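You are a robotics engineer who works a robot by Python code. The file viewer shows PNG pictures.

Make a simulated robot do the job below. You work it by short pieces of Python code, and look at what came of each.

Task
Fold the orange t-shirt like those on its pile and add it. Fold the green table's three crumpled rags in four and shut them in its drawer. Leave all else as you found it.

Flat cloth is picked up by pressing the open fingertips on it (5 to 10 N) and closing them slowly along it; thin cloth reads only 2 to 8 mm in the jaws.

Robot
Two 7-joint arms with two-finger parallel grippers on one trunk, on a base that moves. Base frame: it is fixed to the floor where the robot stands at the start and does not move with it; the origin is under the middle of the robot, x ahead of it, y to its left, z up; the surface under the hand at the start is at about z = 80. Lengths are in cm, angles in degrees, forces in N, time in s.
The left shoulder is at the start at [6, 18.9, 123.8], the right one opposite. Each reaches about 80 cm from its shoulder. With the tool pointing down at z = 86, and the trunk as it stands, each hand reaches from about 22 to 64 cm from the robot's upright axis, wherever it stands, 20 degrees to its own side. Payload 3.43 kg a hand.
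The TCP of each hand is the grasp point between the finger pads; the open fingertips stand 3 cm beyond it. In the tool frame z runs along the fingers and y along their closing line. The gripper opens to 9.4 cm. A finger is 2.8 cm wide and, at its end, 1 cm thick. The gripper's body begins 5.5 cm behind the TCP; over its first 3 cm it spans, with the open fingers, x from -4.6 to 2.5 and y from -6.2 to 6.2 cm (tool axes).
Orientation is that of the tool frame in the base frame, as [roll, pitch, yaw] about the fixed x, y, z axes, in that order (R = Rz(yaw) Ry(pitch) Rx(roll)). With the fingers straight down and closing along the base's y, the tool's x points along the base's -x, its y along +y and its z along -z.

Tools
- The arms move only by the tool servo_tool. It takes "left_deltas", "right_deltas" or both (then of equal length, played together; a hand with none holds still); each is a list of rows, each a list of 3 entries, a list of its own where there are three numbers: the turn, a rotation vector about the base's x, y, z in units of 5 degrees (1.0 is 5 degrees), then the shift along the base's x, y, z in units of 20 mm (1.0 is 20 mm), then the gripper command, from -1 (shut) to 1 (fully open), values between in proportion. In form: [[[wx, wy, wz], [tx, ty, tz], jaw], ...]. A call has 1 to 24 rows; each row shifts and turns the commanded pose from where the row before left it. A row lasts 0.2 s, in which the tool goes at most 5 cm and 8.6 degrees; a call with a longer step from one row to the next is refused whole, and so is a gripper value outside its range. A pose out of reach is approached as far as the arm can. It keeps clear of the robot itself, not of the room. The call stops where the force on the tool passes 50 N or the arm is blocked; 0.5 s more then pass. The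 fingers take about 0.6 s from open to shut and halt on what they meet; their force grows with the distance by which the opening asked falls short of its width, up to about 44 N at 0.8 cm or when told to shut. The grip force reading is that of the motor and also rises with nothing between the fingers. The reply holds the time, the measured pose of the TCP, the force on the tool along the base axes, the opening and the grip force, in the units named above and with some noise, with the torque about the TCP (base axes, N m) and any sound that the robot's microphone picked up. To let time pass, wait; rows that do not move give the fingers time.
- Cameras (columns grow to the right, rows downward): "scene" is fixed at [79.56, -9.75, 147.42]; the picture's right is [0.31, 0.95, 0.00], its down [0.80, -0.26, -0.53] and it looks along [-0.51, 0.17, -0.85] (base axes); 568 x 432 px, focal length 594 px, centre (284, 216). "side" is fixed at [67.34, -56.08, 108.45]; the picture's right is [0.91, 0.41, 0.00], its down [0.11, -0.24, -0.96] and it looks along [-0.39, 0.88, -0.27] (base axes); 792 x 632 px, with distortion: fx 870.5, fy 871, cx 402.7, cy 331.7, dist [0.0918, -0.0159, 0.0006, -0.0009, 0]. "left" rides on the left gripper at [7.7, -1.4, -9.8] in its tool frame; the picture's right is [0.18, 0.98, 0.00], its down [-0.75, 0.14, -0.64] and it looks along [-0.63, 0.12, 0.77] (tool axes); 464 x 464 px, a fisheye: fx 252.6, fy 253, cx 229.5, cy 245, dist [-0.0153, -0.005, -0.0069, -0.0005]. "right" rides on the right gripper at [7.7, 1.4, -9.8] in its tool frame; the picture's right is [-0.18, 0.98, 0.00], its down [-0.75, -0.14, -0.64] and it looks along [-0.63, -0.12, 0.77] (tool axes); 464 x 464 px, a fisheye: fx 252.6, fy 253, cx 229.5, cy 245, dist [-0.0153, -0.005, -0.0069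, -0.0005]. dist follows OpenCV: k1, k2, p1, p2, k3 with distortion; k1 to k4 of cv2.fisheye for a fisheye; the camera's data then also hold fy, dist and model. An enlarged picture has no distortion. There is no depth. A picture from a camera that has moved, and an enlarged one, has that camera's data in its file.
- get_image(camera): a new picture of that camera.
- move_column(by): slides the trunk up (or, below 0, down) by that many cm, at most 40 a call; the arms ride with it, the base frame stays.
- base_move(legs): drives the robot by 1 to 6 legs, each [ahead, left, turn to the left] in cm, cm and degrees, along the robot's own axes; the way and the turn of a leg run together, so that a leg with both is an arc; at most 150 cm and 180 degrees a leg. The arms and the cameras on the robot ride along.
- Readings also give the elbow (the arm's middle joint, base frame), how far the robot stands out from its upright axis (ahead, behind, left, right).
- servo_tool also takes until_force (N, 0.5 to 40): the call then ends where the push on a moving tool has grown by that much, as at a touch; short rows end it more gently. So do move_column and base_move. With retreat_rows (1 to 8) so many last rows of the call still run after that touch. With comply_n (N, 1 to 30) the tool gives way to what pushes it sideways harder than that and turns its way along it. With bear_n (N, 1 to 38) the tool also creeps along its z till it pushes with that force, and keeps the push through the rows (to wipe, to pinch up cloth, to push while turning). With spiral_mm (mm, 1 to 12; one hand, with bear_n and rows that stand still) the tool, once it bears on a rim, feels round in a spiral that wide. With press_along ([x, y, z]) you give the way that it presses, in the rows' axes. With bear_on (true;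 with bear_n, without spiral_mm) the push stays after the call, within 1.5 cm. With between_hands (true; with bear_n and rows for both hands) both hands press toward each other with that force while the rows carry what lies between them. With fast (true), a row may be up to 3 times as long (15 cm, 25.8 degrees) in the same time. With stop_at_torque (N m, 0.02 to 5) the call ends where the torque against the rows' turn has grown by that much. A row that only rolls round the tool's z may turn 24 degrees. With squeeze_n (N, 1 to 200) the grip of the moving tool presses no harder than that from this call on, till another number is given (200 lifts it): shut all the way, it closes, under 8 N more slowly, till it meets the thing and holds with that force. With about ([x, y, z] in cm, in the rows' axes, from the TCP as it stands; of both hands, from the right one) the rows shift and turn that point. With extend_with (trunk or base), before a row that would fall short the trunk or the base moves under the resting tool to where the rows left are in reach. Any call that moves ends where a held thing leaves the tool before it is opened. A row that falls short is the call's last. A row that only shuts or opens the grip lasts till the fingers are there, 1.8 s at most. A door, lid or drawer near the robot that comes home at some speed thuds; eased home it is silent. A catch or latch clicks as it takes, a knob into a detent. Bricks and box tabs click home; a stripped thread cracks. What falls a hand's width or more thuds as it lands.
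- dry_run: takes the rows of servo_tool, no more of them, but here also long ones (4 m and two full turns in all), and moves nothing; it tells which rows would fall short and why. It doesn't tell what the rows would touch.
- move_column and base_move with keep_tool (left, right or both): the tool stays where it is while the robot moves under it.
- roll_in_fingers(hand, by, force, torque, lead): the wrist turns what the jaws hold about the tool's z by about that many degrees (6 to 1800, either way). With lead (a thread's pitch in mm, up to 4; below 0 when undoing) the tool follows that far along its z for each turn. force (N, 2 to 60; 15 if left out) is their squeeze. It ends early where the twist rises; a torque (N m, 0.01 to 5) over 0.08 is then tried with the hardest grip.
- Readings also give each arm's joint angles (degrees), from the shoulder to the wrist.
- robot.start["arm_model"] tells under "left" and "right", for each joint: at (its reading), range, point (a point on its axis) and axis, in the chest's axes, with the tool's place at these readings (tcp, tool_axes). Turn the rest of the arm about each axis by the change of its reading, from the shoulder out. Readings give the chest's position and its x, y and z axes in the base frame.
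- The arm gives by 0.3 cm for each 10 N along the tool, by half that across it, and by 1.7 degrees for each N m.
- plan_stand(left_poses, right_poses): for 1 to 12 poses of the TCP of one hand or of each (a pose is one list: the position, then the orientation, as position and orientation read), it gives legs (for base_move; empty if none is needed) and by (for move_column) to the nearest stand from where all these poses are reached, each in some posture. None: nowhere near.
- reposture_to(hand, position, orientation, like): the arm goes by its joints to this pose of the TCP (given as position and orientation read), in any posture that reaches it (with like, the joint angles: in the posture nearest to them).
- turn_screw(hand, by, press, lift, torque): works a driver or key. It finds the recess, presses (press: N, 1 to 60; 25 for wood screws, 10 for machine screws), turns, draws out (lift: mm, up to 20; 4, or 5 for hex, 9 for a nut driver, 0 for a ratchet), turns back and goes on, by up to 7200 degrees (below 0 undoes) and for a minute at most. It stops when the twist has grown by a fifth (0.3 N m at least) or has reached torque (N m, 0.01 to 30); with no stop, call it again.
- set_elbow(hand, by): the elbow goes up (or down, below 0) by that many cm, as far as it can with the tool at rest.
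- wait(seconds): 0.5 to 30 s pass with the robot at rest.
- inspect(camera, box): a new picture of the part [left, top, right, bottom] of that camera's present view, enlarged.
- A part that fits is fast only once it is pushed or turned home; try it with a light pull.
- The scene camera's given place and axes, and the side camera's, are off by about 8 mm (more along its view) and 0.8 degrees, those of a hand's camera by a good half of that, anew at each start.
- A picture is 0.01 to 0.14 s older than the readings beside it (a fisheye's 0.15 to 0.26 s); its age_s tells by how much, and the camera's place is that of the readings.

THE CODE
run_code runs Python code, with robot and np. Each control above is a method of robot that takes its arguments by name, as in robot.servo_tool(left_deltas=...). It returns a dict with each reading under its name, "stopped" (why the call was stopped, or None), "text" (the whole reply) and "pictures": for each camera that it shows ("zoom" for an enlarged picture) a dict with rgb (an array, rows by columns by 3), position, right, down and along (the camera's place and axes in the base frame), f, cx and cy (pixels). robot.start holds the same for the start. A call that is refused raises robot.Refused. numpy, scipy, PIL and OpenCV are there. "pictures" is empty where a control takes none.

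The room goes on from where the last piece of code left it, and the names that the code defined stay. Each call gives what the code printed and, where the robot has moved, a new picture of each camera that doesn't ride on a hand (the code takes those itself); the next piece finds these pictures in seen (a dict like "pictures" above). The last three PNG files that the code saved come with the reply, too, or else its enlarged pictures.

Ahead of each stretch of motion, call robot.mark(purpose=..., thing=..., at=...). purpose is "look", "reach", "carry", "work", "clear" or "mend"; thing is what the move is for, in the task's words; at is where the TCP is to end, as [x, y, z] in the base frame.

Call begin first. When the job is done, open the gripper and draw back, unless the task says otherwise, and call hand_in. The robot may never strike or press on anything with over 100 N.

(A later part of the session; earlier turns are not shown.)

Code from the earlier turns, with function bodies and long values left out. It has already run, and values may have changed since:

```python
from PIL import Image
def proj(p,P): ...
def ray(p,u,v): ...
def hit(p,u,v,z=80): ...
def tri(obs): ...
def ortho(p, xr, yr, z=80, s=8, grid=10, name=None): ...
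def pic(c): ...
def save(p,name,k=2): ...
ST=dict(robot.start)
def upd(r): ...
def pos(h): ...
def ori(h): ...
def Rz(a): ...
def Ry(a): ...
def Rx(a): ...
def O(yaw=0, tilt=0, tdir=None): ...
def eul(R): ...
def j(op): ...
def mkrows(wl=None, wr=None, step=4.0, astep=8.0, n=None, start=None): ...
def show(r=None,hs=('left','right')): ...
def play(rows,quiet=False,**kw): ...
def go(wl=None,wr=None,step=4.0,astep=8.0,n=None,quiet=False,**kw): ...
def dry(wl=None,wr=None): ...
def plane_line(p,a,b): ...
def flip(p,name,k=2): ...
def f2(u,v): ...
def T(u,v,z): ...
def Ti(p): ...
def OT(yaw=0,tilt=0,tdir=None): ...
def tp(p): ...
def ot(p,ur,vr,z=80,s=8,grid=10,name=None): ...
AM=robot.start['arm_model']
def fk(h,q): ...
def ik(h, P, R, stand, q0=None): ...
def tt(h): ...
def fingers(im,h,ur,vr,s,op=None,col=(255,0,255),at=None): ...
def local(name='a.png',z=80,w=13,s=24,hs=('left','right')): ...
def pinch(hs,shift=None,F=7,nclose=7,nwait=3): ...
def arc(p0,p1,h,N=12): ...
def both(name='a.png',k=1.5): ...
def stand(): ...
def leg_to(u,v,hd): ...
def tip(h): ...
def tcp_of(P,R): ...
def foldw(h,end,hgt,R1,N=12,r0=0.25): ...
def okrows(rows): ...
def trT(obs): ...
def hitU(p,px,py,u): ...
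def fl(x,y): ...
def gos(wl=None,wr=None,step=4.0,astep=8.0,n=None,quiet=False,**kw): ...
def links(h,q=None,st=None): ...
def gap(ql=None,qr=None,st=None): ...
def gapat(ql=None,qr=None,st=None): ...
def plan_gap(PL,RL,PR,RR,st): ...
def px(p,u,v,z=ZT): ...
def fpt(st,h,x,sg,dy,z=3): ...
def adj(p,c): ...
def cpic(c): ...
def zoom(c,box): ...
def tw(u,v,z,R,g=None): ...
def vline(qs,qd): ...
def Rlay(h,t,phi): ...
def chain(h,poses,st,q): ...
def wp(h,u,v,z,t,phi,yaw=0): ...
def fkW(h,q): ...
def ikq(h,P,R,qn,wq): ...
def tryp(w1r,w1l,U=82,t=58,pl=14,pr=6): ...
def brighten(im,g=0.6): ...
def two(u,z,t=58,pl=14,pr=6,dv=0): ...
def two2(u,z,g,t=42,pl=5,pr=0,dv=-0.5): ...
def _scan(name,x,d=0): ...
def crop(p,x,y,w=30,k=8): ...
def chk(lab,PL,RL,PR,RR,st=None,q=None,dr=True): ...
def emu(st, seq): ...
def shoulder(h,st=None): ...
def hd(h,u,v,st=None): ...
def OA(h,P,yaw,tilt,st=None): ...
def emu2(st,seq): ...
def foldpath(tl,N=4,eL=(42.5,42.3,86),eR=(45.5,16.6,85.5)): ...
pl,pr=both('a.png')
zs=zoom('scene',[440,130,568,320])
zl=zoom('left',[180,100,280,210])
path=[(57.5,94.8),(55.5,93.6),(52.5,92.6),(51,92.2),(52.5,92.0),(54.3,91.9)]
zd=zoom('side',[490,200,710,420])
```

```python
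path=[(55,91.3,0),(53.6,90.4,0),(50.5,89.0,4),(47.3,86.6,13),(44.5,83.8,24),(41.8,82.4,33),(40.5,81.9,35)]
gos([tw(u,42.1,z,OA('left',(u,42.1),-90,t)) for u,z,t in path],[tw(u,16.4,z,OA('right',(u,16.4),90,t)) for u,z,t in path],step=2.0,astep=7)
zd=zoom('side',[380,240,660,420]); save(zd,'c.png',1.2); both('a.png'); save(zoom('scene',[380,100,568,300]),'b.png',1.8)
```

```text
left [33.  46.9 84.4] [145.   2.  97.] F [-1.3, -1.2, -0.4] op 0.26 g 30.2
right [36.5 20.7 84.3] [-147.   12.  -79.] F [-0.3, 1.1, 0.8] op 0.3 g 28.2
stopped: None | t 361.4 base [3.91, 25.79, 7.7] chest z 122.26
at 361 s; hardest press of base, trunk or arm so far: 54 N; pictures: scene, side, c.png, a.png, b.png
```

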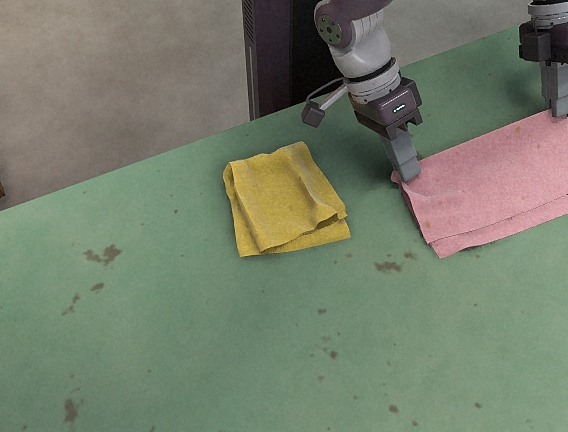

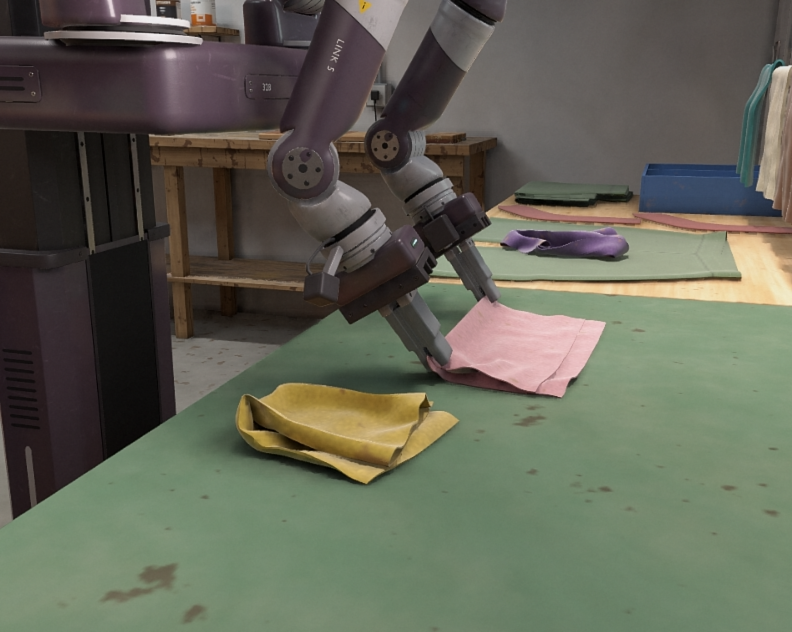

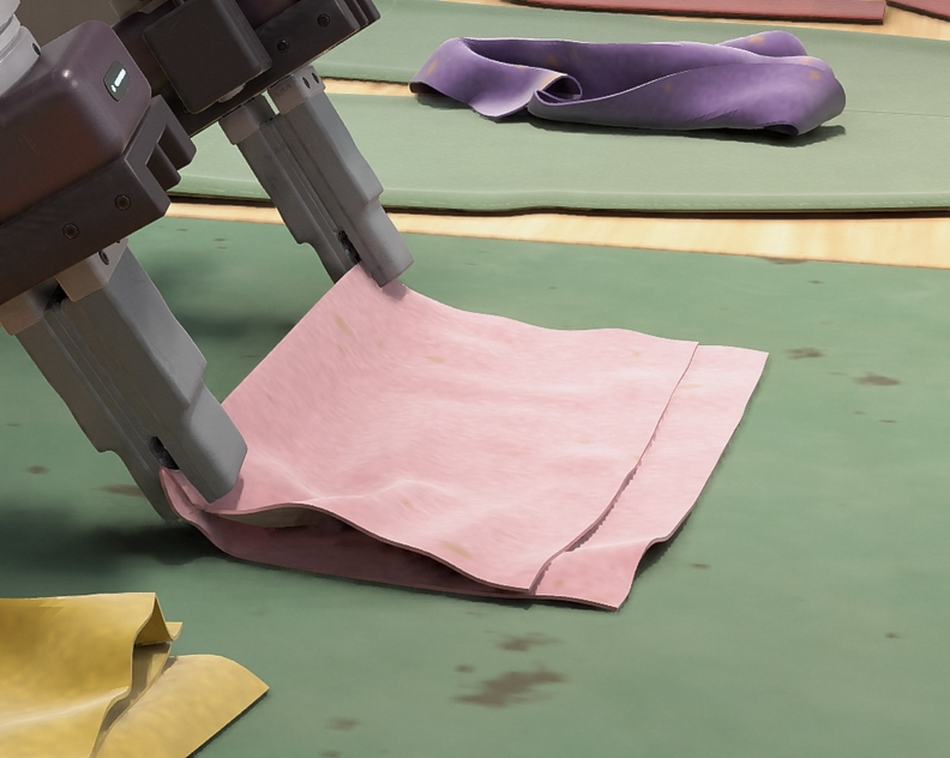

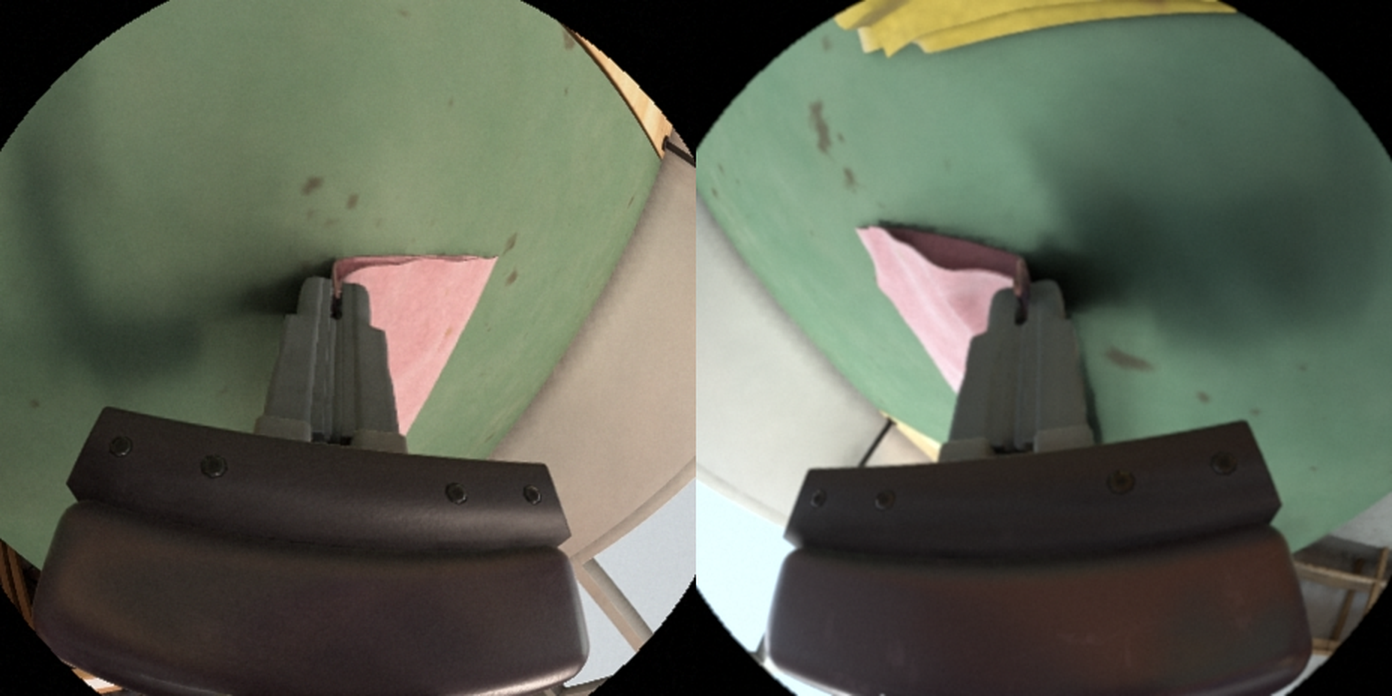

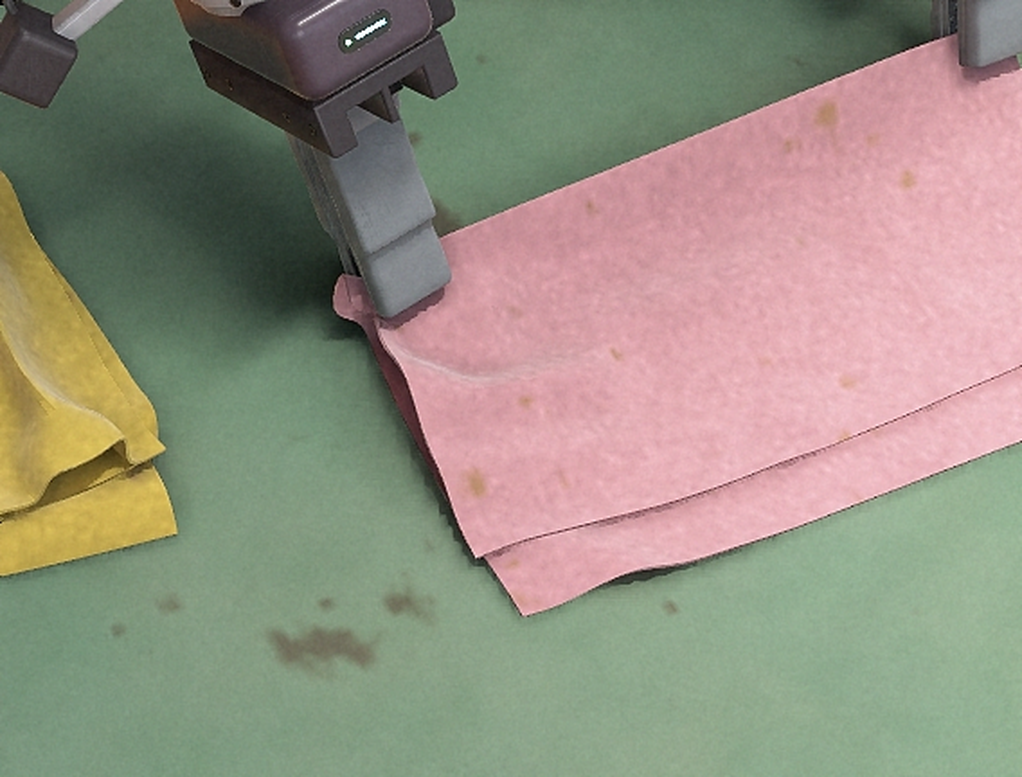

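```python
robot.mark(purpose='clear',thing='pink rag',at=T(40,42,93).tolist())
L=[((40.2,42.1,81.8),35,j(2.4)),((39.0,42.1,83.0),30,None),((39.5,42.1,89),25,j(4))]; Rr=[((40.2,16.4,81.8),35,j(2.4)),((39.0,16.2,83.0),30,None),((39.5,14,90),15,j(5.5))]
gos([tw(*P,OA('left',P,-90,t),g) for P,t,g in L],[tw(*P,OA('right',P,90,t),g) for P,t,g in Rr],step=2.5,astep=7,n=[3,1,3])
save(zoom('side',[380,240,660,420]),'c.png',1.2); pl,pr=pic('left'),pic('right')
Image.fromarray(np.hstack([ot(p,(34,60),(10,48),z=80.6,s=14,grid=2) for p in (pl,pr,cpic('scene'))])).save('a.png')
def toHere(st,w):
    s0=stand(); Rr_=Rz(s0[2]-st[2]); c1=T(st[0],st[1],st[3]); c0=T(s0[0],s0[1],s0[3])
    return (c0+Rr_.apply(np.asarray(w[0])-c1),Rr_*w[1])
def emu3(st,wl=None,wr=None):
    rows=mkrows(None if wl is None else [toHere(st,w) for w in wl],None if wr is None else [toHere(st,w) for w in wr],step=400,astep=170)
    return robot.dry_run(**{h+'_deltas':v for h,v in rows.items()})['text']
def iks(h,ws,st):
    q=ST[h+'_joint angles']
    for w in ws:
        e,q=ik(h,w[0],w[1],st,q); print('  ',e,q)
RH=OT(-90,50,0)
for st in [(-3,-3,80,118),(-3,-3,65,118)]:
    wl=[tw(8,35,79,RH),tw(16.8,35,70.3,RH),tw(8,35,70.3,RH),tw(-2,35,70.3,RH),tw(-14,35,70.3,RH)]
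    print(st,emu3(st,wl)); iks('left',wl,st)
```

```text
left hand would fall short: row 4, 5, 6, 7, 8 (row 4: the arm would meet the robot's body; short by 1.0 cm and 3.0 degrees; another posture of the arm reaches the last pose; with extend_with the robot looks for a place from which the rows are in reach)
Traceback (most recent call last):
  File "code154", line 3, in <module>
    gos([tw(*P,OA('left',P,-90,t),g) for P,t,g in L],[tw(*P,OA('right',P,90,t),g) for P,t,g in Rr],step=2.5,astep=7,n=[3,1,3])
    ~~~^^^^^^^^^^^^^^^^^^^^^^^^^^^^^^^^^^^^^^^^^^^^^^^^^^^^^^^^^^^^^^^^^^^^^^^^^^^^^^^^^^^^^^^^^^^^^^^^^^^^^^^^^^^^^^^^^^^^^^^
  File "code42", line 5, in gos
    if not okrows(rows): raise RuntimeError('out of reach; not moved')
                         ^^^^^^^^^^^^^^^^^^^^^^^^^^^^^^^^^^^^^^^^^^^^^
RuntimeError: out of reach; not moved
at 361 s; hardest press of base, trunk or arm so far: 54 N; pictures: scene, side
```

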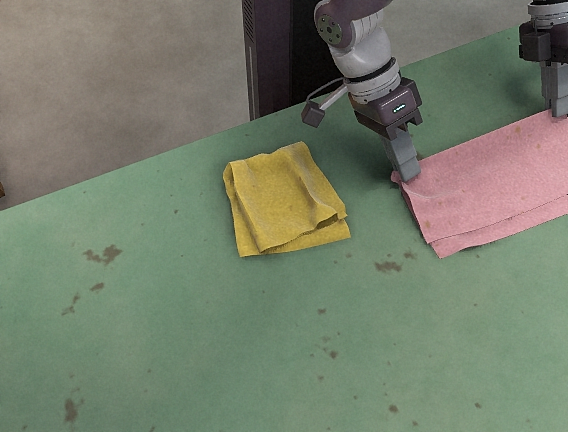

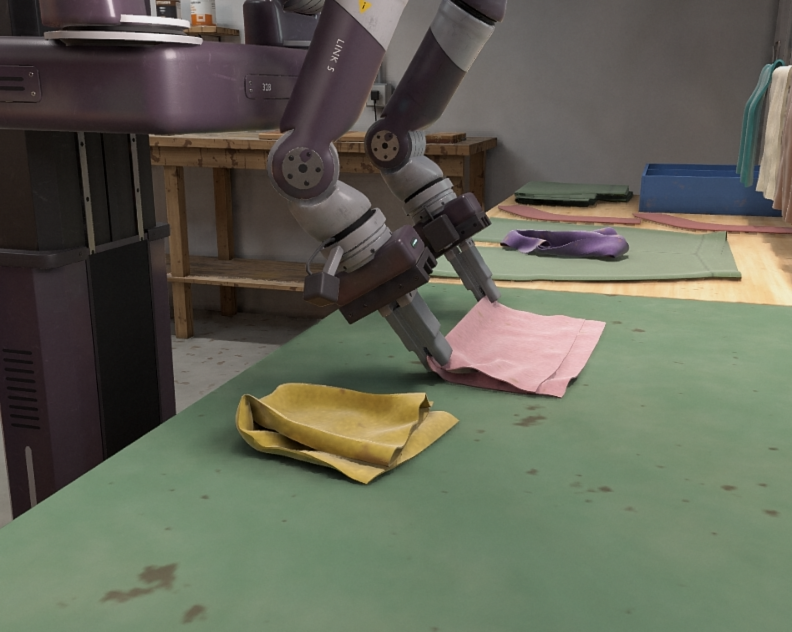

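```python
print(stand(), tt('left'), tt('right'), ST['left_joint angles'], ST['right_joint angles'])
ps=pic('scene'); save(ps,'a.png',2); save(pic('side'),'b.png',1.3); both('c.png')
```

```text
[  7.24281991  25.05900556   0.2        122.26      ] [38.79500765 42.23758376 84.42      ] [38.92459401 15.79444462 84.34      ] [-4.5, 41.2, 66.1, 103.9, 0.5, -66.2, -85.6] [-20.5, 30.7, 77.5, 93.4, -0.1, -56.2, -69.4]
at 361 s; hardest press of base, trunk or arm so far: 54 N; pictures: a.png, b.png, c.png
```

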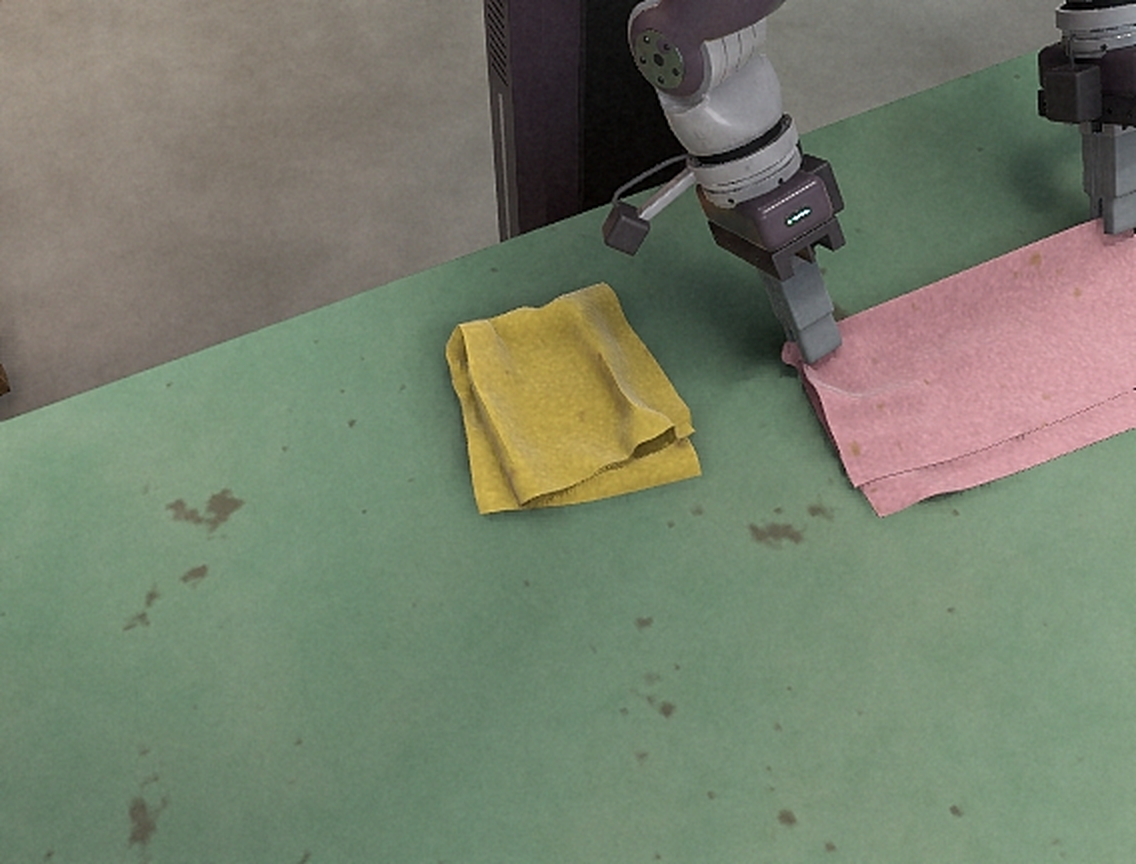

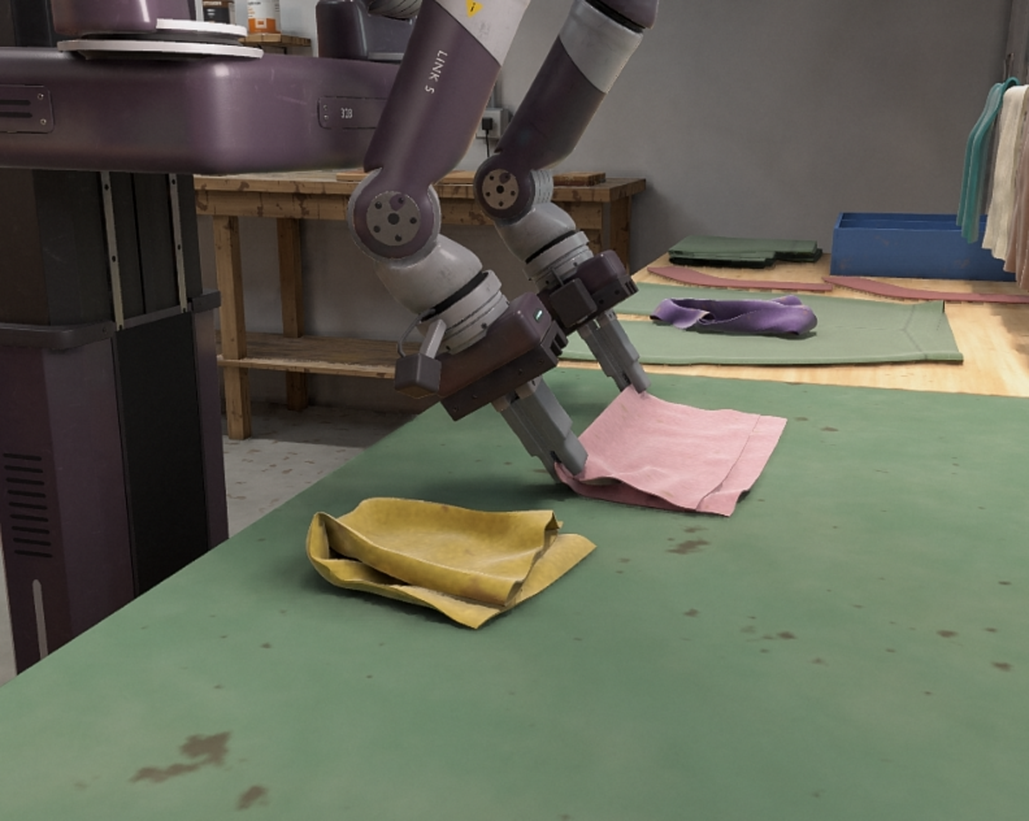

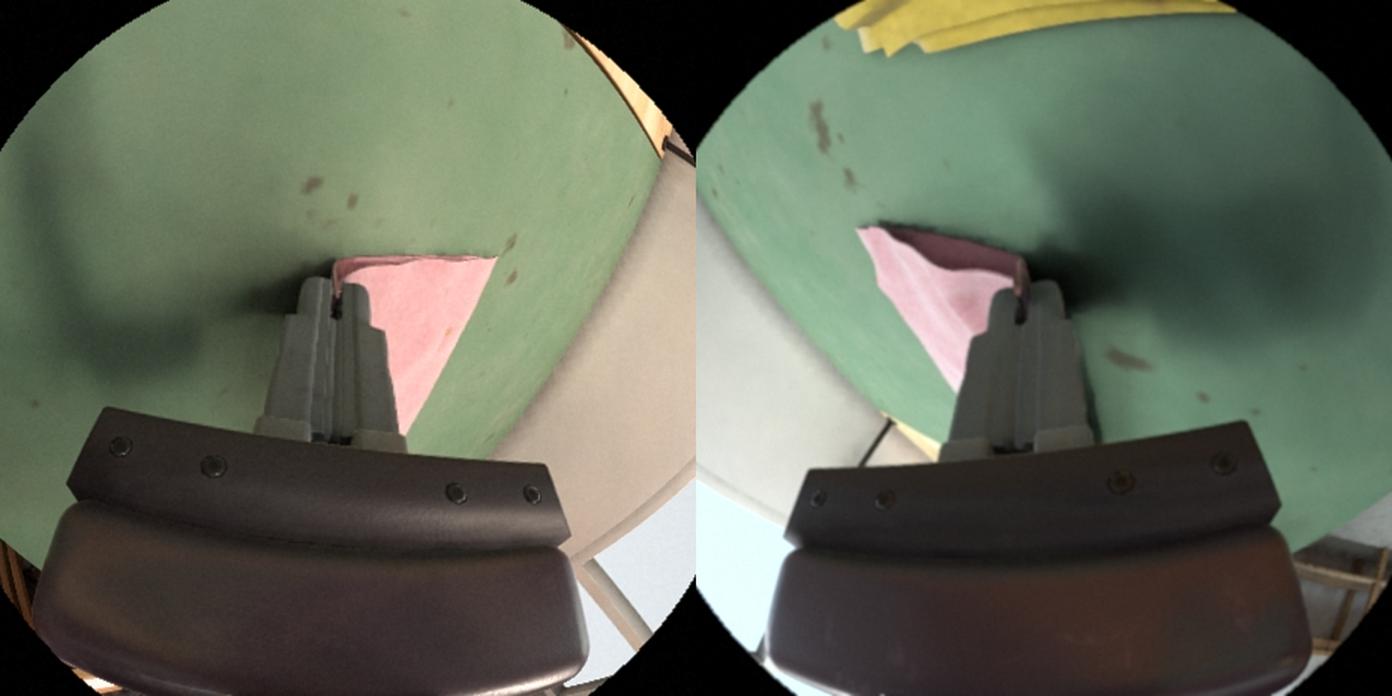

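```python
PL=Ti(tip('left')); PR=Ti(tip('right')); print(PL,PR)
def relw(h,P,yaw,seq):
    return [tw(P[0]+du,P[1],z,OA(h,(P[0]+du,P[1]),yaw,t),g) for du,z,t,g in seq]
for seq in [[(0,81.9,35,j(2.4)),(-0.6,83.6,28,j(2.4)),(-0.6,88,15,j(2.4))],[(0,81.9,35,j(2.4)),(-0.3,83.6,28,j(2.4)),(-0.3,88,15,j(2.4))]]:
    wl=relw('left',PL,-90,seq); wr=relw('right',PR,90,seq)
    print(okrows(mkrows(wl,wr,step=2,astep=6)))
```

```text
[40.50622043 42.1237839  81.95853694] [40.51678636 16.39699052 81.86980528]
True
True
at 361 s; hardest press of base, trunk or arm so far: 54 N; pictures: scene, side
```

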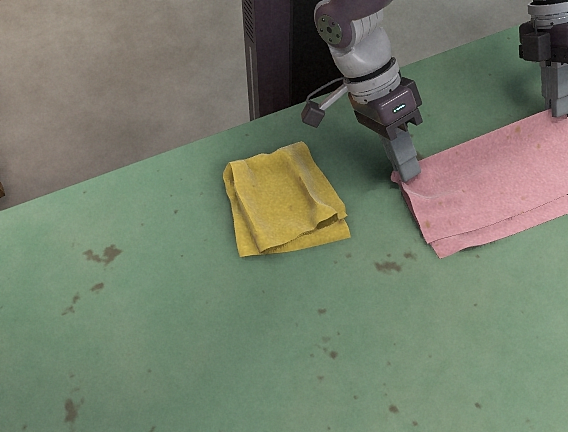

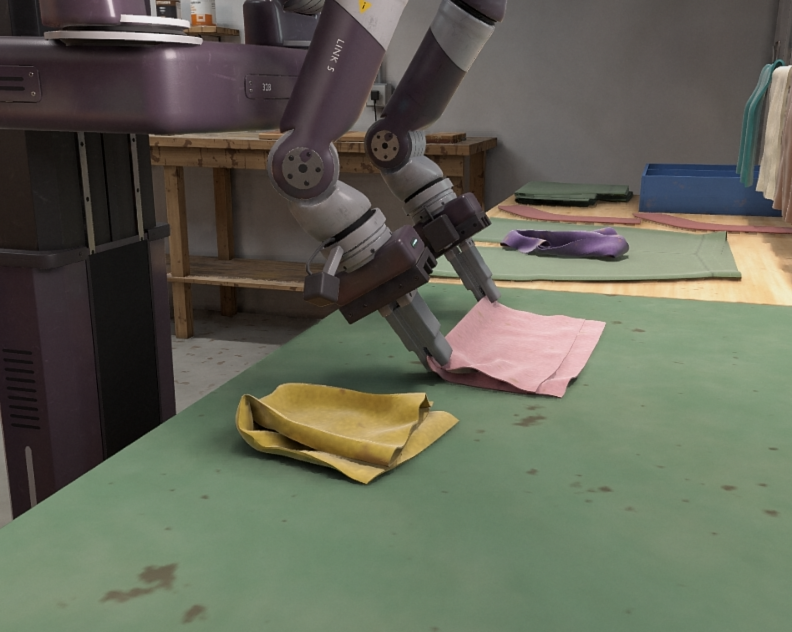

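```python
robot.mark(purpose='clear',thing='pink rag',at=T(39.5,16.4,92).tolist())
seq=[(0,81.9,35,j(2.4)),(-0.7,83.6,28,j(2.4)),(-0.7,89,15,j(2.4))]
wl=relw('left',PL,-90,seq); wr=relw('right',PR,90,seq)
gos(wl,wr,step=2,astep=6,n=[3,2,2])
both('c.png'); print(ST['left_joint angles'], ST['right_joint angles'])
```

```text
left [33.1 46.9 91.9] [165.   1.  98.] F [-1.2, -0.1, -0.5] op 2.44 g 0.1
right [36.6 21.1 91.9] [-166.    5.  -82.] F [-0.4, -0.1, -0.2] op 2.41 g 0.0
stopped: None | t 363.5 base [3.91, 25.79, 7.7] chest z 122.26
[-4.5, 23.4, 47.1, 121.7, 0.7, -27.4, -86.0] [-21.6, 14.5, 58.6, 110.5, 1.8, -18.9, -70.1]
at 363 s; hardest press of base, trunk or arm so far: 54 N; pictures: scene, side, c.png
```

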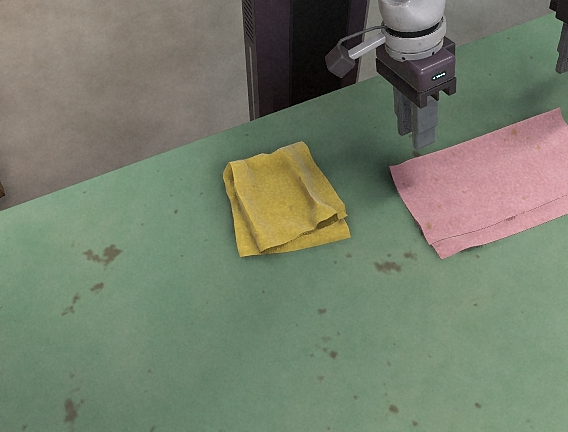

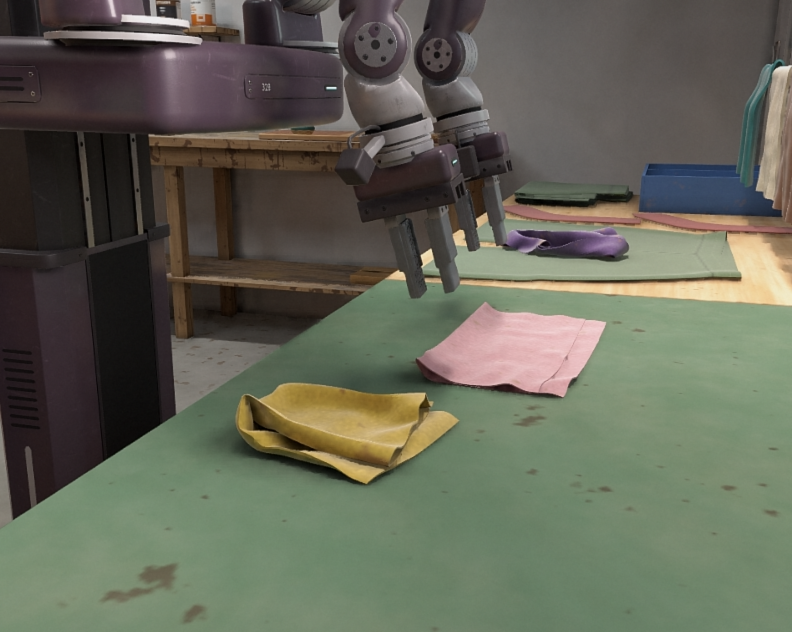

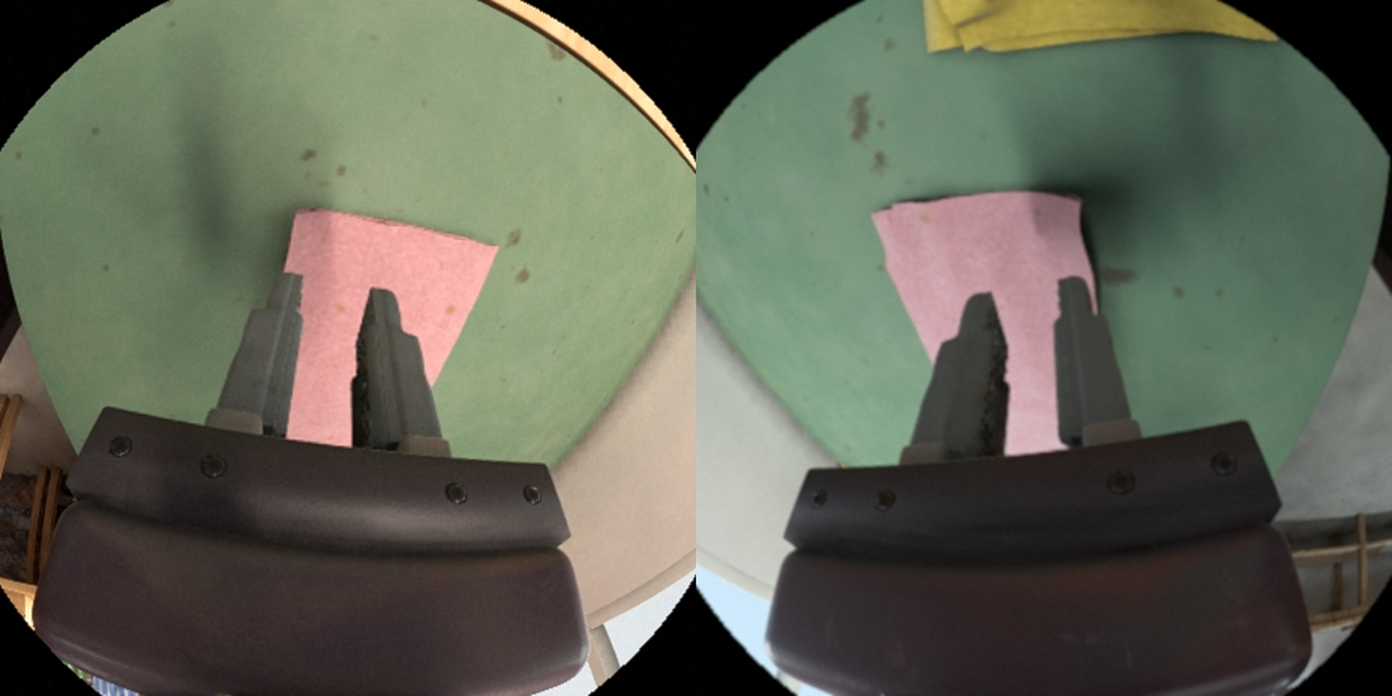

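```python
def toHere(P,R,st):
    # P (table frame, fingertip), R (base frame) as seen from stand st -> equivalent pose for the present stand
    s0=stand(); Q=Rz(s0[2]-st[2]); d=Q.apply(np.array(P,float)-[st[0],st[1],st[3]])+[s0[0],s0[1],s0[3]]
    return d,Q*R
def emu3(st,h,seq,verbose=False):
    w=[]
    for P,R in seq:
        d,R2=toHere(P,R,st); w.append(tw(*d,R2))
    rows=mkrows(w if h=='left' else None,w if h=='right' else None,step=400,astep=170)
    t=robot.dry_run(**{k+'_deltas':v for k,v in rows.items()})['text']
    return 'ok' if 'every row is in reach' in t else t
def iks(st,h,seq,q0=None):
    q=ST[h+'_joint angles'] if q0 is None else q0; out=[]
    for P,R in seq:
        e,q=ik(h,tcp_of(T(*P),R),R,st,q); out.append((e,q.tolist()))
    return out
print(np.array(AM['left']['range']))
for st in [(-3,-3,80,122.3),(-3,-3,80,116),(-5,-3,65,116),(-8,-3,55,116)]:
    print('STAND',st,shoulder('left',st).round(),shoulder('right',st).round())
    for yaw in(90,-90):
        R=OT(yaw,50,0)
        seq=[((5,35,80),R),((17.5,35,69.8),R),((3,35,69.8),R),((-12,35,69.8),R)]
        print(yaw,emu3(st,'left',seq)[:400])
        for x in iks(st,'left',seq): print('   ',x)
```

```text
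[[-129.  129.]
 [ -18.  155.]
 [ -26.   95.]
 [   2.  147.]
 [-164.  164.]
 [-115.   55.]
 [-172.  172.]]
STAND (-3, -3, 80, 122.3) [-21.   6.] [17. -1.]
90 ok
    (0.0, [-5.0, 60.0, 48.0, 75.0, -73.0, -51.0, 87.0])
    (0.0, [-25.0, 87.0, 42.0, 39.0, -65.0, -44.0, 105.0])
    (0.0, [-1.0, 82.0, 46.0, 52.0, -79.0, -50.0, 90.0])
    (0.0, [28.0, 81.0, 52.0, 43.0, -111.0, -51.0, 95.0])
-90 ok
    (0.0, [-5.0, 61.0, 46.0, 76.0, -73.0, -51.0, -94.0])
    (0.0, [-25.0, 89.0, 36.0, 45.0, -64.0, -45.0, -78.0])
    (0.0, [-1.0, 77.0, 64.0, 32.0, -85.0, -49.0, -81.0])
    (0.0, [28.0, 80.0, 53.0, 41.0, -112.0, -52.0, -84.0])
STAND (-3, -3, 80, 116) [-21.   6.] [17. -1.]
90 ok
    (0.0, [-5.0, 49.0, 44.0, 89.0, -74.0, -51.0, 87.0])
    (0.0, [-25.0, 70.0, 48.0, 52.0, -63.0, -45.0, 101.0])
    (0.2, [-1.0, 66.0, 51.0, 66.0, -76.0, -50.0, 86.0])
    (0.0, [28.0, 71.0, 40.0, 72.0, -106.0, -49.0, 86.0])
-90 ok
    (0.0, [-5.0, 52.0, 38.0, 94.0, -72.0, -51.0, -95.0])
    (0.0, [-25.0, 72.0, 44.0, 56.0, -62.0, -46.0, -80.0])
    (0.0, [-1.0, 63.0, 60.0, 56.0, -80.0, -50.0, -89.0])
    (1.2, [27.0, 63.0, 55.0, 64.0, -102.0, -48.0, -95.0])
STAND (-5, -3, 65, 116) [-20.  10.] [15. -6.]
90 ok
    (0.0, [10.0, 47.0, 47.0, 97.0, -67.0, -53.0, 77.0])
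    (0.0, [-13.0, 74.0, 35.0, 74.0, -51.0, -52.0, 87.0])
    (0.2, [14.0, 72.0, 40.0, 83.0, -68.0, -54.0, 72.0])
    (0.0, [48.0, 73.0, 37.0, 82.0, -103.0, -46.0, 75.0])
-90 ok
    (0.0, [10.0, 49.0, 44.0, 99.0, -66.0, -54.0, -104.0])
    (0.0, [-13.0, 74.0, 34.0, 75.0, -50.0, -52.0, -93.0])
    (0.0, [14.0, 62.0, 59.0, 67.0, -73.0, -52.0, -101.0])
    (1.1, [47.0, 64.0, 53.0, 73.0, -100.0, -46.0, -105.0])
STAND (-8, -3, 55, 116) [-20.  13.] [11. -9.]
90 ok
    (0.9, [18.0, 47.0, 47.0, 98.0, -66.0, -54.0, 77.0])
    (0.0, [-6.0, 73.0, 36.0, 76.0, -46.0, -54.0, 85.0])
    (0.0, [22.0, 62.0, 61.0, 70.0, -68.0, -54.0, 75.0])
    (0.0, [59.0, 64.0, 56.0, 71.0, -105.0, -46.0, 76.0])
-90 ok
    (0.0, [17.0, 48.0, 47.0, 101.0, -62.0, -56.0, -108.0])
    (0.0, [-6.0, 76.0, 30.0, 81.0, -45.0, -55.0, -96.0])
    (0.0, [22.0, 72.0, 41.0, 86.0, -64.0, -56.0, -112.0])
    (0.6, [58.0, 72.0, 38.0, 87.0, -96.0, -45.0, -114.0])
at 363 s; hardest press of base, trunk or arm so far: 54 N; pictures: scene, side
```

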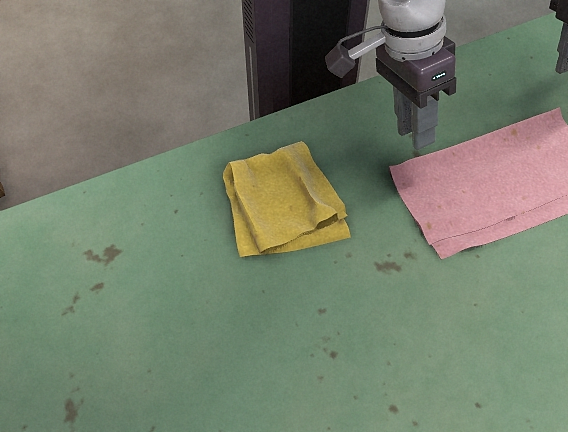

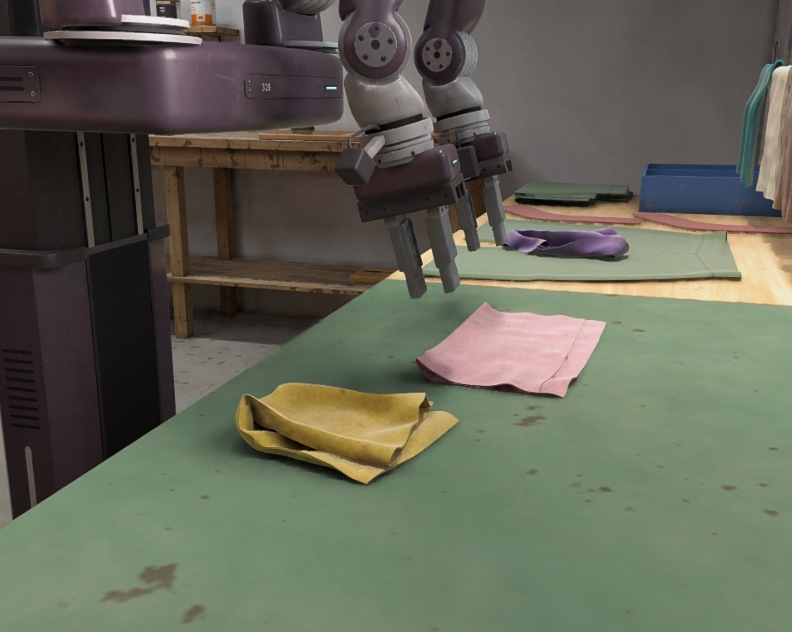

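```python
for st in [(-3,-3,80,122.3),(-5,-3,65,120),(-8,-3,55,120),(-6,-1,50,120)]:
    print('STAND',st,shoulder('left',st).round(),shoulder('right',st).round())
    S={'pink':[((46.7,29.25,90),OT(0)),((46.7,29.25,80.5),OT(0)),((46.7,29.25,100),OT(0)),((14,43,100),OT(90)),((14,43,83),OT(90)),((0,43,70),OT(90)),((-3,43,69),OT(90,25,0))],
       'pink180':[((46.7,29.25,90),OT(180)),((46.7,29.25,80.5),OT(180)),((46.7,29.25,100),OT(180)),((14,43,100),OT(90)),((14,43,83),OT(90)),((0,43,70),OT(90)),((-3,43,69),OT(90,25,0))],
       'yellow':[((30,-2,92),OT(90)),((30,-2,80.5),OT(90)),((30,-2,100),OT(90)),((25,20,100),OT(90)),((14,27,100),OT(90)),((14,27,83),OT(90)),((0,27,70),OT(90)),((-3,27,69),OT(90,25,0))]}
    for k,seq in S.items():
        print(k,emu3(st,'right',seq)[:300])
        if k!='pink180':
            for x in iks(st,'right',seq): print('   ',x)
```

```text
STAND (-3, -3, 80, 122.3) [-21.   6.] [17. -1.]
pink right hand would fall short: row 1, 2, 3, 4, 5, 6, 7 (row 1: joint 5 at its end (1 is at the shoulder); short by 6.5 cm and 31.0 degrees; the last pose is in reach with the trunk moved by -15.0 cm; with extend_with the robot looks for a place from which the rows are in reach)
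    (0.0, [35.0, 56.0, 2.0, 99.0, -0.0, 24.0, 45.0])
    (0.1, [35.0, 69.0, 6.0, 88.0, -0.0, 17.0, 45.0])
    (0.1, [35.0, 8.0, 73.0, 45.0, -0.0, 53.0, 45.0])
    (0.4, [-13.0, 15.0, 62.0, 54.0, -0.0, 49.0, 4.0])
    (0.6, [-13.0, 40.0, 70.0, 33.0, 2.0, 36.0, 1.0])
    (0.0, [-31.0, 84.0, 36.0, 24.0, 0.0, 36.0, 21.0])
    (2.2, [-44.0, 114.0, -12.0, 37.0, -25.0, 53.0, 50.0])
pink180 right hand would fall short: row 1, 2, 3, 4, 5, 6, 7 (row 1: joint 5 at its end (1 is at the shoulder); short by 6.9 cm and 4.0 degrees; the last pose is in reach with the trunk moved by -15.0 cm; with extend_with the robot looks for a place from which the rows are in reach)
yellow right hand would fall short: row 1, 2, 3, 4, 8 (row 1: the arm would meet the robot's body; short by 23.6 cm and 56.0 degrees; no clear posture reaches the last pose from here; it does with the base 7.1 cm ahead and 7.1 to the left; it does with the tool turned by [13.0, -6.0, 5.0] degrees about the
    (0.0, [86.0, 19.0, 43.0, 141.0, 0.0, -23.0, -96.0])
    (0.0, [86.0, 47.0, 50.0, 120.0, 0.0, -37.0, -96.0])
    (0.0, [86.0, -13.0, 42.0, 145.0, -1.0, 6.0, -95.0])
    (0.2, [12.0, 18.0, 10.0, 145.0, -4.0, 7.0, -17.0])
    (0.0, [-15.0, 24.0, 7.0, 134.0, 0.0, 15.0, 5.0])
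    (0.0, [-15.0, 51.0, 21.0, 117.0, 0.0, -9.0, 5.0])
    (0.0, [-41.0, 87.0, -1.0, 101.0, -0.0, -7.0, 32.0])
    (0.0, [-57.0, 100.0, -9.0, 78.0, 150.0, -35.0, -104.0])
STAND (-5, -3, 65, 120) [-20.  10.] [15. -6.]
pink right hand would fall short: row 1, 2, 3, 4, 5, 6, 7 (row 1: joint 5 at its end (1 is at the shoulder); short by 9.0 cm and 45.0 degrees; no clear posture reaches the last pose from here; it does with the base 0.0 cm ahead and 10.0 to the left and the trunk moved by -15.0; with extend_with the robot
    (0.0, [18.0, 63.0, -9.0, 90.0, -0.0, 35.0, 48.0])
    (0.1, [18.0, 75.0, -3.0, 81.0, -0.0, 28.0, 48.0])
    (0.5, [18.0, 52.0, -13.0, 96.0, -0.0, 44.0, 48.0])
    (0.0, [-26.0, 45.0, 7.0, 78.0, 0.0, 50.0, 1.0])
    (1.0, [-26.0, 64.0, 11.0, 74.0, 0.0, 28.0, 1.0])
    (0.0, [-42.0, 97.0, 4.0, 39.0, 0.0, 40.0, 17.0])
    (3.3, [-54.0, 112.0, -12.0, 35.0, -26.0, 53.0, 45.0])
pink180 right hand would fall short: row 1, 2, 3, 4, 5, 6, 7 (row 1: joint 5 at its end (1 is at the shoulder); short by 9.8 cm and 9.0 degrees; no clear posture reaches the last pose from here; it does with the base 0.0 cm ahead and 10.0 to the left and the trunk moved by -15.0; with extend_with the robot 
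yellow right hand would fall short: row 1, 2, 3, 4, 8 (row 1: the arm would meet the robot's body; short by 13.3 cm and 32.0 degrees; no clear posture reaches the last pose from here; it does with the base 0.0 cm ahead and 10.0 to the left; with extend_with the robot looks for a place from which the rows a
    (0.2, [51.0, 6.0, 47.0, 136.0, 4.0, -8.0, -80.0])
    (0.0, [51.0, 33.0, 57.0, 116.0, 0.0, -26.0, -77.0])
    (0.0, [51.0, -10.0, 32.0, 145.0, -0.0, 13.0, -76.0])
    (0.2, [-3.0, 9.0, 24.0, 124.0, 1.0, 23.0, -23.0])
    (0.0, [-26.0, 26.0, 5.0, 124.0, 0.0, 26.0, 1.0])
    (0.0, [-26.0, 50.0, 17.0, 111.0, 0.0, 3.0, 1.0])
    (0.0, [-49.0, 73.0, 20.0, 83.0, 1.0, 3.0, 23.0])
    (0.0, [-65.0, 87.0, 12.0, 63.0, -31.0, 39.0, 68.0])
STAND (-8, -3, 55, 120) [-20.  13.] [11. -9.]
pink right hand would fall short: row 1, 2, 3, 4, 5, 6, 7 (row 1: joint 5 at its end (1 is at the shoulder); short by 11.4 cm and 52.0 degrees; no clear posture reaches the last pose from here; it does with the base 0.0 cm ahead and 20.0 to the left; with extend_with the robot looks for a place from whic
    (0.0, [8.0, 71.0, -9.0, 72.0, -0.0, 46.0, 47.0])
    (0.3, [8.0, 82.0, -5.0, 62.0, -0.0, 40.0, 47.0])
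    (0.6, [8.0, 60.0, -12.0, 78.0, -0.0, 53.0, 47.0])
    (0.5, [-32.0, 59.0, -12.0, 79.0, 0.0, 53.0, -4.0])
    (0.2, [-32.0, 77.0, -4.0, 66.0, 0.0, 40.0, -4.0])
    (0.1, [-47.0, 114.0, -12.0, 25.0, 0.0, 53.0, 12.0])
    (3.9, [-59.0, 114.0, -12.0, 30.0, -27.0, 53.0, 40.0])
pink180 right hand would fall short: row 6, 7 (row 6: the arm would meet the other arm; short by 1.6 cm and 0.0 degrees; no clear posture reaches the last pose from here; it does with the base 0.0 cm ahead and 20.0 to the left; with extend_with the robot looks for a place from which the rows are in reach)
yellow right hand would fall short: row 7, 8 (row 7: the arm would meet the other arm; short by 3.3 cm and 0.0 degrees; no clear posture reaches the last pose from here; it does with the base 0.0 cm ahead and 10.0 to the left; with extend_with the robot looks for a place from which the rows are in reach)
    (0.0, [35.0, 29.0, 16.0, 144.0, 0.0, -9.0, -70.0])
    (0.0, [35.0, 51.0, 26.0, 127.0, 0.0, -25.0, -70.0])
    (0.0, [35.0, 6.0, 16.0, 144.0, -0.0, 13.0, -70.0])
    (0.0, [-9.0, 21.0, 12.0, 121.0, 0.0, 26.0, -26.0])
    (0.0, [-30.0, 30.0, 5.0, 116.0, 0.0, 30.0, -5.0])
    (0.0, [-30.0, 52.0, 15.0, 103.0, 0.0, 9.0, -5.0])
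    (0.0, [-52.0, 76.0, 16.0, 82.0, 1.0, 7.0, 16.0])
    (0.0, [-68.0, 79.0, 36.0, 40.0, -30.0, 44.0, 59.0])
STAND (-6, -1, 50, 120) [-17.  16.] [12. -9.]
pink right hand would fall short: row 1, 2, 3, 4, 5, 6, 7 (row 1: joint 5 at its end (1 is at the shoulder); short by 9.9 cm and 49.0 degrees; no clear posture reaches the last pose from here; it does with the base -14.1 cm ahead and 14.1 to the left and the trunk moved by -15.0; with extend_with the rob
    (0.0, [2.0, 73.0, -16.0, 81.0, -0.0, 43.0, 48.0])
    (0.2, [2.0, 83.0, -11.0, 70.0, 0.0, 37.0, 48.0])
    (0.1, [2.0, 59.0, -12.0, 81.0, -0.0, 53.0, 48.0])
    (0.3, [-38.0, 59.0, -12.0, 80.0, 0.0, 53.0, -2.0])
    (0.0, [-38.0, 79.0, -8.0, 69.0, 0.0, 40.0, -2.0])
    (0.1, [-53.0, 114.0, -12.0, 25.0, 0.0, 53.0, 13.0])
    (4.1, [-65.0, 114.0, -12.0, 31.0, -26.0, 53.0, 41.0])
pink180 right hand would fall short: row 1, 2, 3, 4, 5, 6, 7 (row 1: the arm can't take that pose from this posture; short by 16.0 cm and 24.0 degrees; no clear posture reaches the last pose from here; it does with the base -14.1 cm ahead and 14.1 to the left and the trunk moved by -15.0; with extend_with t
yellow right hand would fall short: row 7, 8 (row 7: the arm would meet the other arm; short by 8.4 cm and 0.0 degrees; no clear posture reaches the last pose from here; it does with the base -14.1 cm ahead and 14.1 to the left; with extend_with the robot looks for a place from which the rows are in reach)
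    (0.0, [29.0, 14.0, 37.0, 135.0, 1.0, -6.0, -70.0])
    (0.0, [29.0, 40.0, 44.0, 119.0, 0.0, -23.0, -69.0])
    (0.0, [29.0, 2.0, 21.0, 145.0, -0.0, 12.0, -69.0])
    (0.0, [-16.0, 28.0, -2.0, 131.0, 0.0, 24.0, -24.0])
    (0.0, [-37.0, 34.0, -5.0, 122.0, 0.0, 29.0, -3.0])
    (0.0, [-37.0, 56.0, 8.0, 109.0, 0.0, 7.0, -3.0])
    (0.0, [-59.0, 80.0, 8.0, 87.0, 1.0, 6.0, 18.0])
    (0.0, [-75.0, 90.0, 8.0, 62.0, -32.0, 40.0, 64.0])
at 363 s; hardest press of base, trunk or arm so far: 54 N; pictures: scene, side
```

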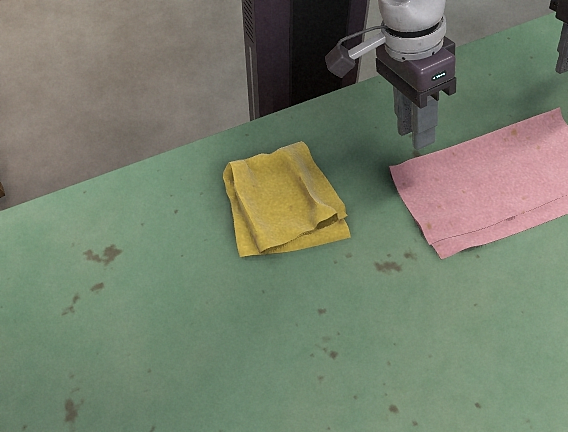

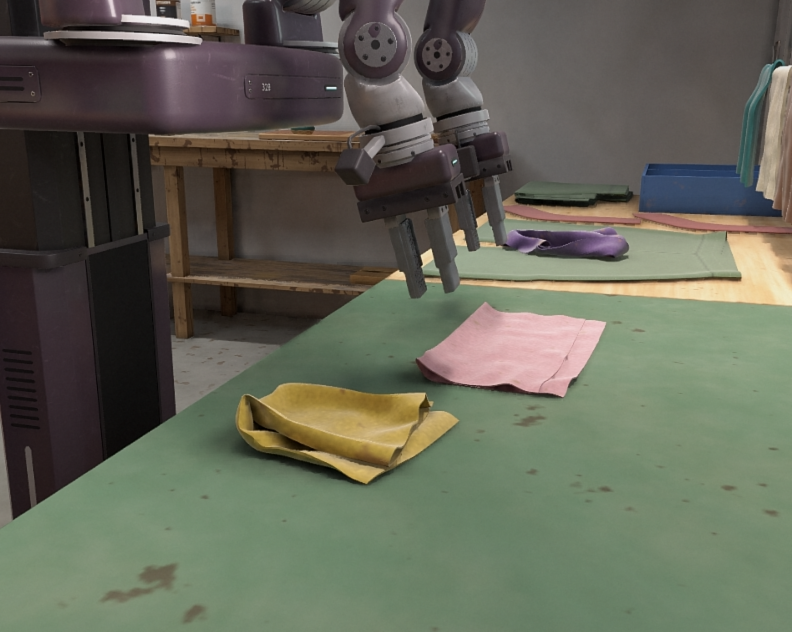

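```python
def fromHere(h,st):
    s0=stand(); Q=Rz(st[2]-s0[2]); P=Q.apply(Ti(tip(h))-[s0[0],s0[1],s0[3]])+[st[0],st[1],st[3]]; return P,Q*ori(h)
def emu4(st,sl,sr):
    W={}
    for h,seq in(('left',sl),('right',sr)):
        W[h]=None if seq is None else [tw(*toHere(P,R,st)[0],toHere(P,R,st)[1]) for P,R in seq]
    rows=mkrows(W['left'],W['right'],step=400,astep=170)
    t=robot.dry_run(**{k+'_deltas':v for k,v in rows.items()})['text']
    return 'ok' if 'every row is in reach' in t else t
for st in [(-5,-2,60,122.3),(-5,-2,60,116),(-6,-2,55,116),(-4,-4,55,116)]:
    P0,R0=fromHere('right',st); print('STAND',st,P0.round(1),fromHere('left',st)[0].round(1))
    up=(P0+[0,0,3],OT(90+st[2]))
    RH=OT(-90,50,0)
    S={'pink':[up,((46.7,29.25,90),OT(0)),((46.7,29.25,80.5),OT(0)),((46.7,29.25,100),OT(0)),((14,43,100),OT(90)),((14,43,83),OT(90)),((0,43,69),OT(90))],
       'pink180':[up,((46.7,29.25,90),OT(180)),((46.7,29.25,80.5),OT(180)),((46.7,29.25,100),OT(180)),((14,43,100),OT(90)),((14,43,83),OT(90)),((0,43,69),OT(90))],
       'yellow':[up,((30,-2,92),OT(90)),((30,-2,80.5),OT(90)),((30,-2,100),OT(90)),((25,20,100),OT(90)),((14,27,100),OT(90)),((14,27,83),OT(90)),((0,27,69),OT(90))]}
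    for k,seq in S.items():
        print(k,emu4(st,[((-14,35,70),RH)]*len(seq),seq)[:260])
    print('left',emu4(st,[((5,35,80),RH),((17.5,35,69.8),RH),((3,35,69.8),RH),((-16,35,69.8),RH)],[up]*4))
```

```text
STAND (-5, -2, 60, 122.3) [18.8 21.8 89.1] [-3.4 34.7 89. ]
pink right hand would fall short: row 7 (row 7: the arm would meet the robot's body; short by 0.5 cm and 0.0 degrees; the last pose is in reach with the trunk moved by -10.0 cm; with extend_with the robot looks for a place from which the rows are in reach)
pink180 right hand would fall short: row 7 (row 7: the arm would meet the robot's body; short by 0.5 cm and 0.0 degrees; the last pose is in reach with the trunk moved by -10.0 cm; with extend_with the robot looks for a place from which the rows are in reach)
yellow ok
left ok
STAND (-5, -2, 60, 116) [18.8 21.8 82.8] [-3.4 34.7 82.7]
pink ok
pink180 ok
yellow ok
left ok
STAND (-6, -2, 55, 116) [19.8 19.6 82.8] [-1.2 34.4 82.7]
pink right hand would fall short: row 4, 5 (row 4: joint 6 at its end (1 is at the shoulder); short by 0.8 cm and 0.0 degrees; the last pose is in reach with the trunk moved by -5.0 cm; with extend_with the robot looks for a place from which the rows are in reach)
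pink180 right hand would fall short: row 4, 5 (row 4: joint 6 at its end (1 is at the shoulder); short by 1.0 cm and 0.0 degrees; the last pose is in reach with the trunk moved by -5.0 cm; with extend_with the robot looks for a place from which the rows are in reach)
yellow ok
left ok
STAND (-4, -4, 55, 116) [21.8 17.6 82.8] [ 0.8 32.4 82.7]
pink right hand would fall short: row 4, 5, 6, 7 (row 4: joint 6 at its end (1 is at the shoulder); short by 1.0 cm and 0.0 degrees; no clear posture reaches the last pose from here; it does with the base 0.0 cm ahead and 10.0 to the left; with extend_with the robo
pink180 right hand would fall short: row 4, 5, 6, 7 (row 4: joint 6 at its end (1 is at the shoulder); short by 1.3 cm and 0.0 degrees; no clear posture reaches the last pose from here; it does with the base 0.0 cm ahead and 10.0 to the left; with extend_with the robo
yellow ok
left ok
at 363 s; hardest press of base, trunk or arm so far: 54 N; pictures: scene, side
```

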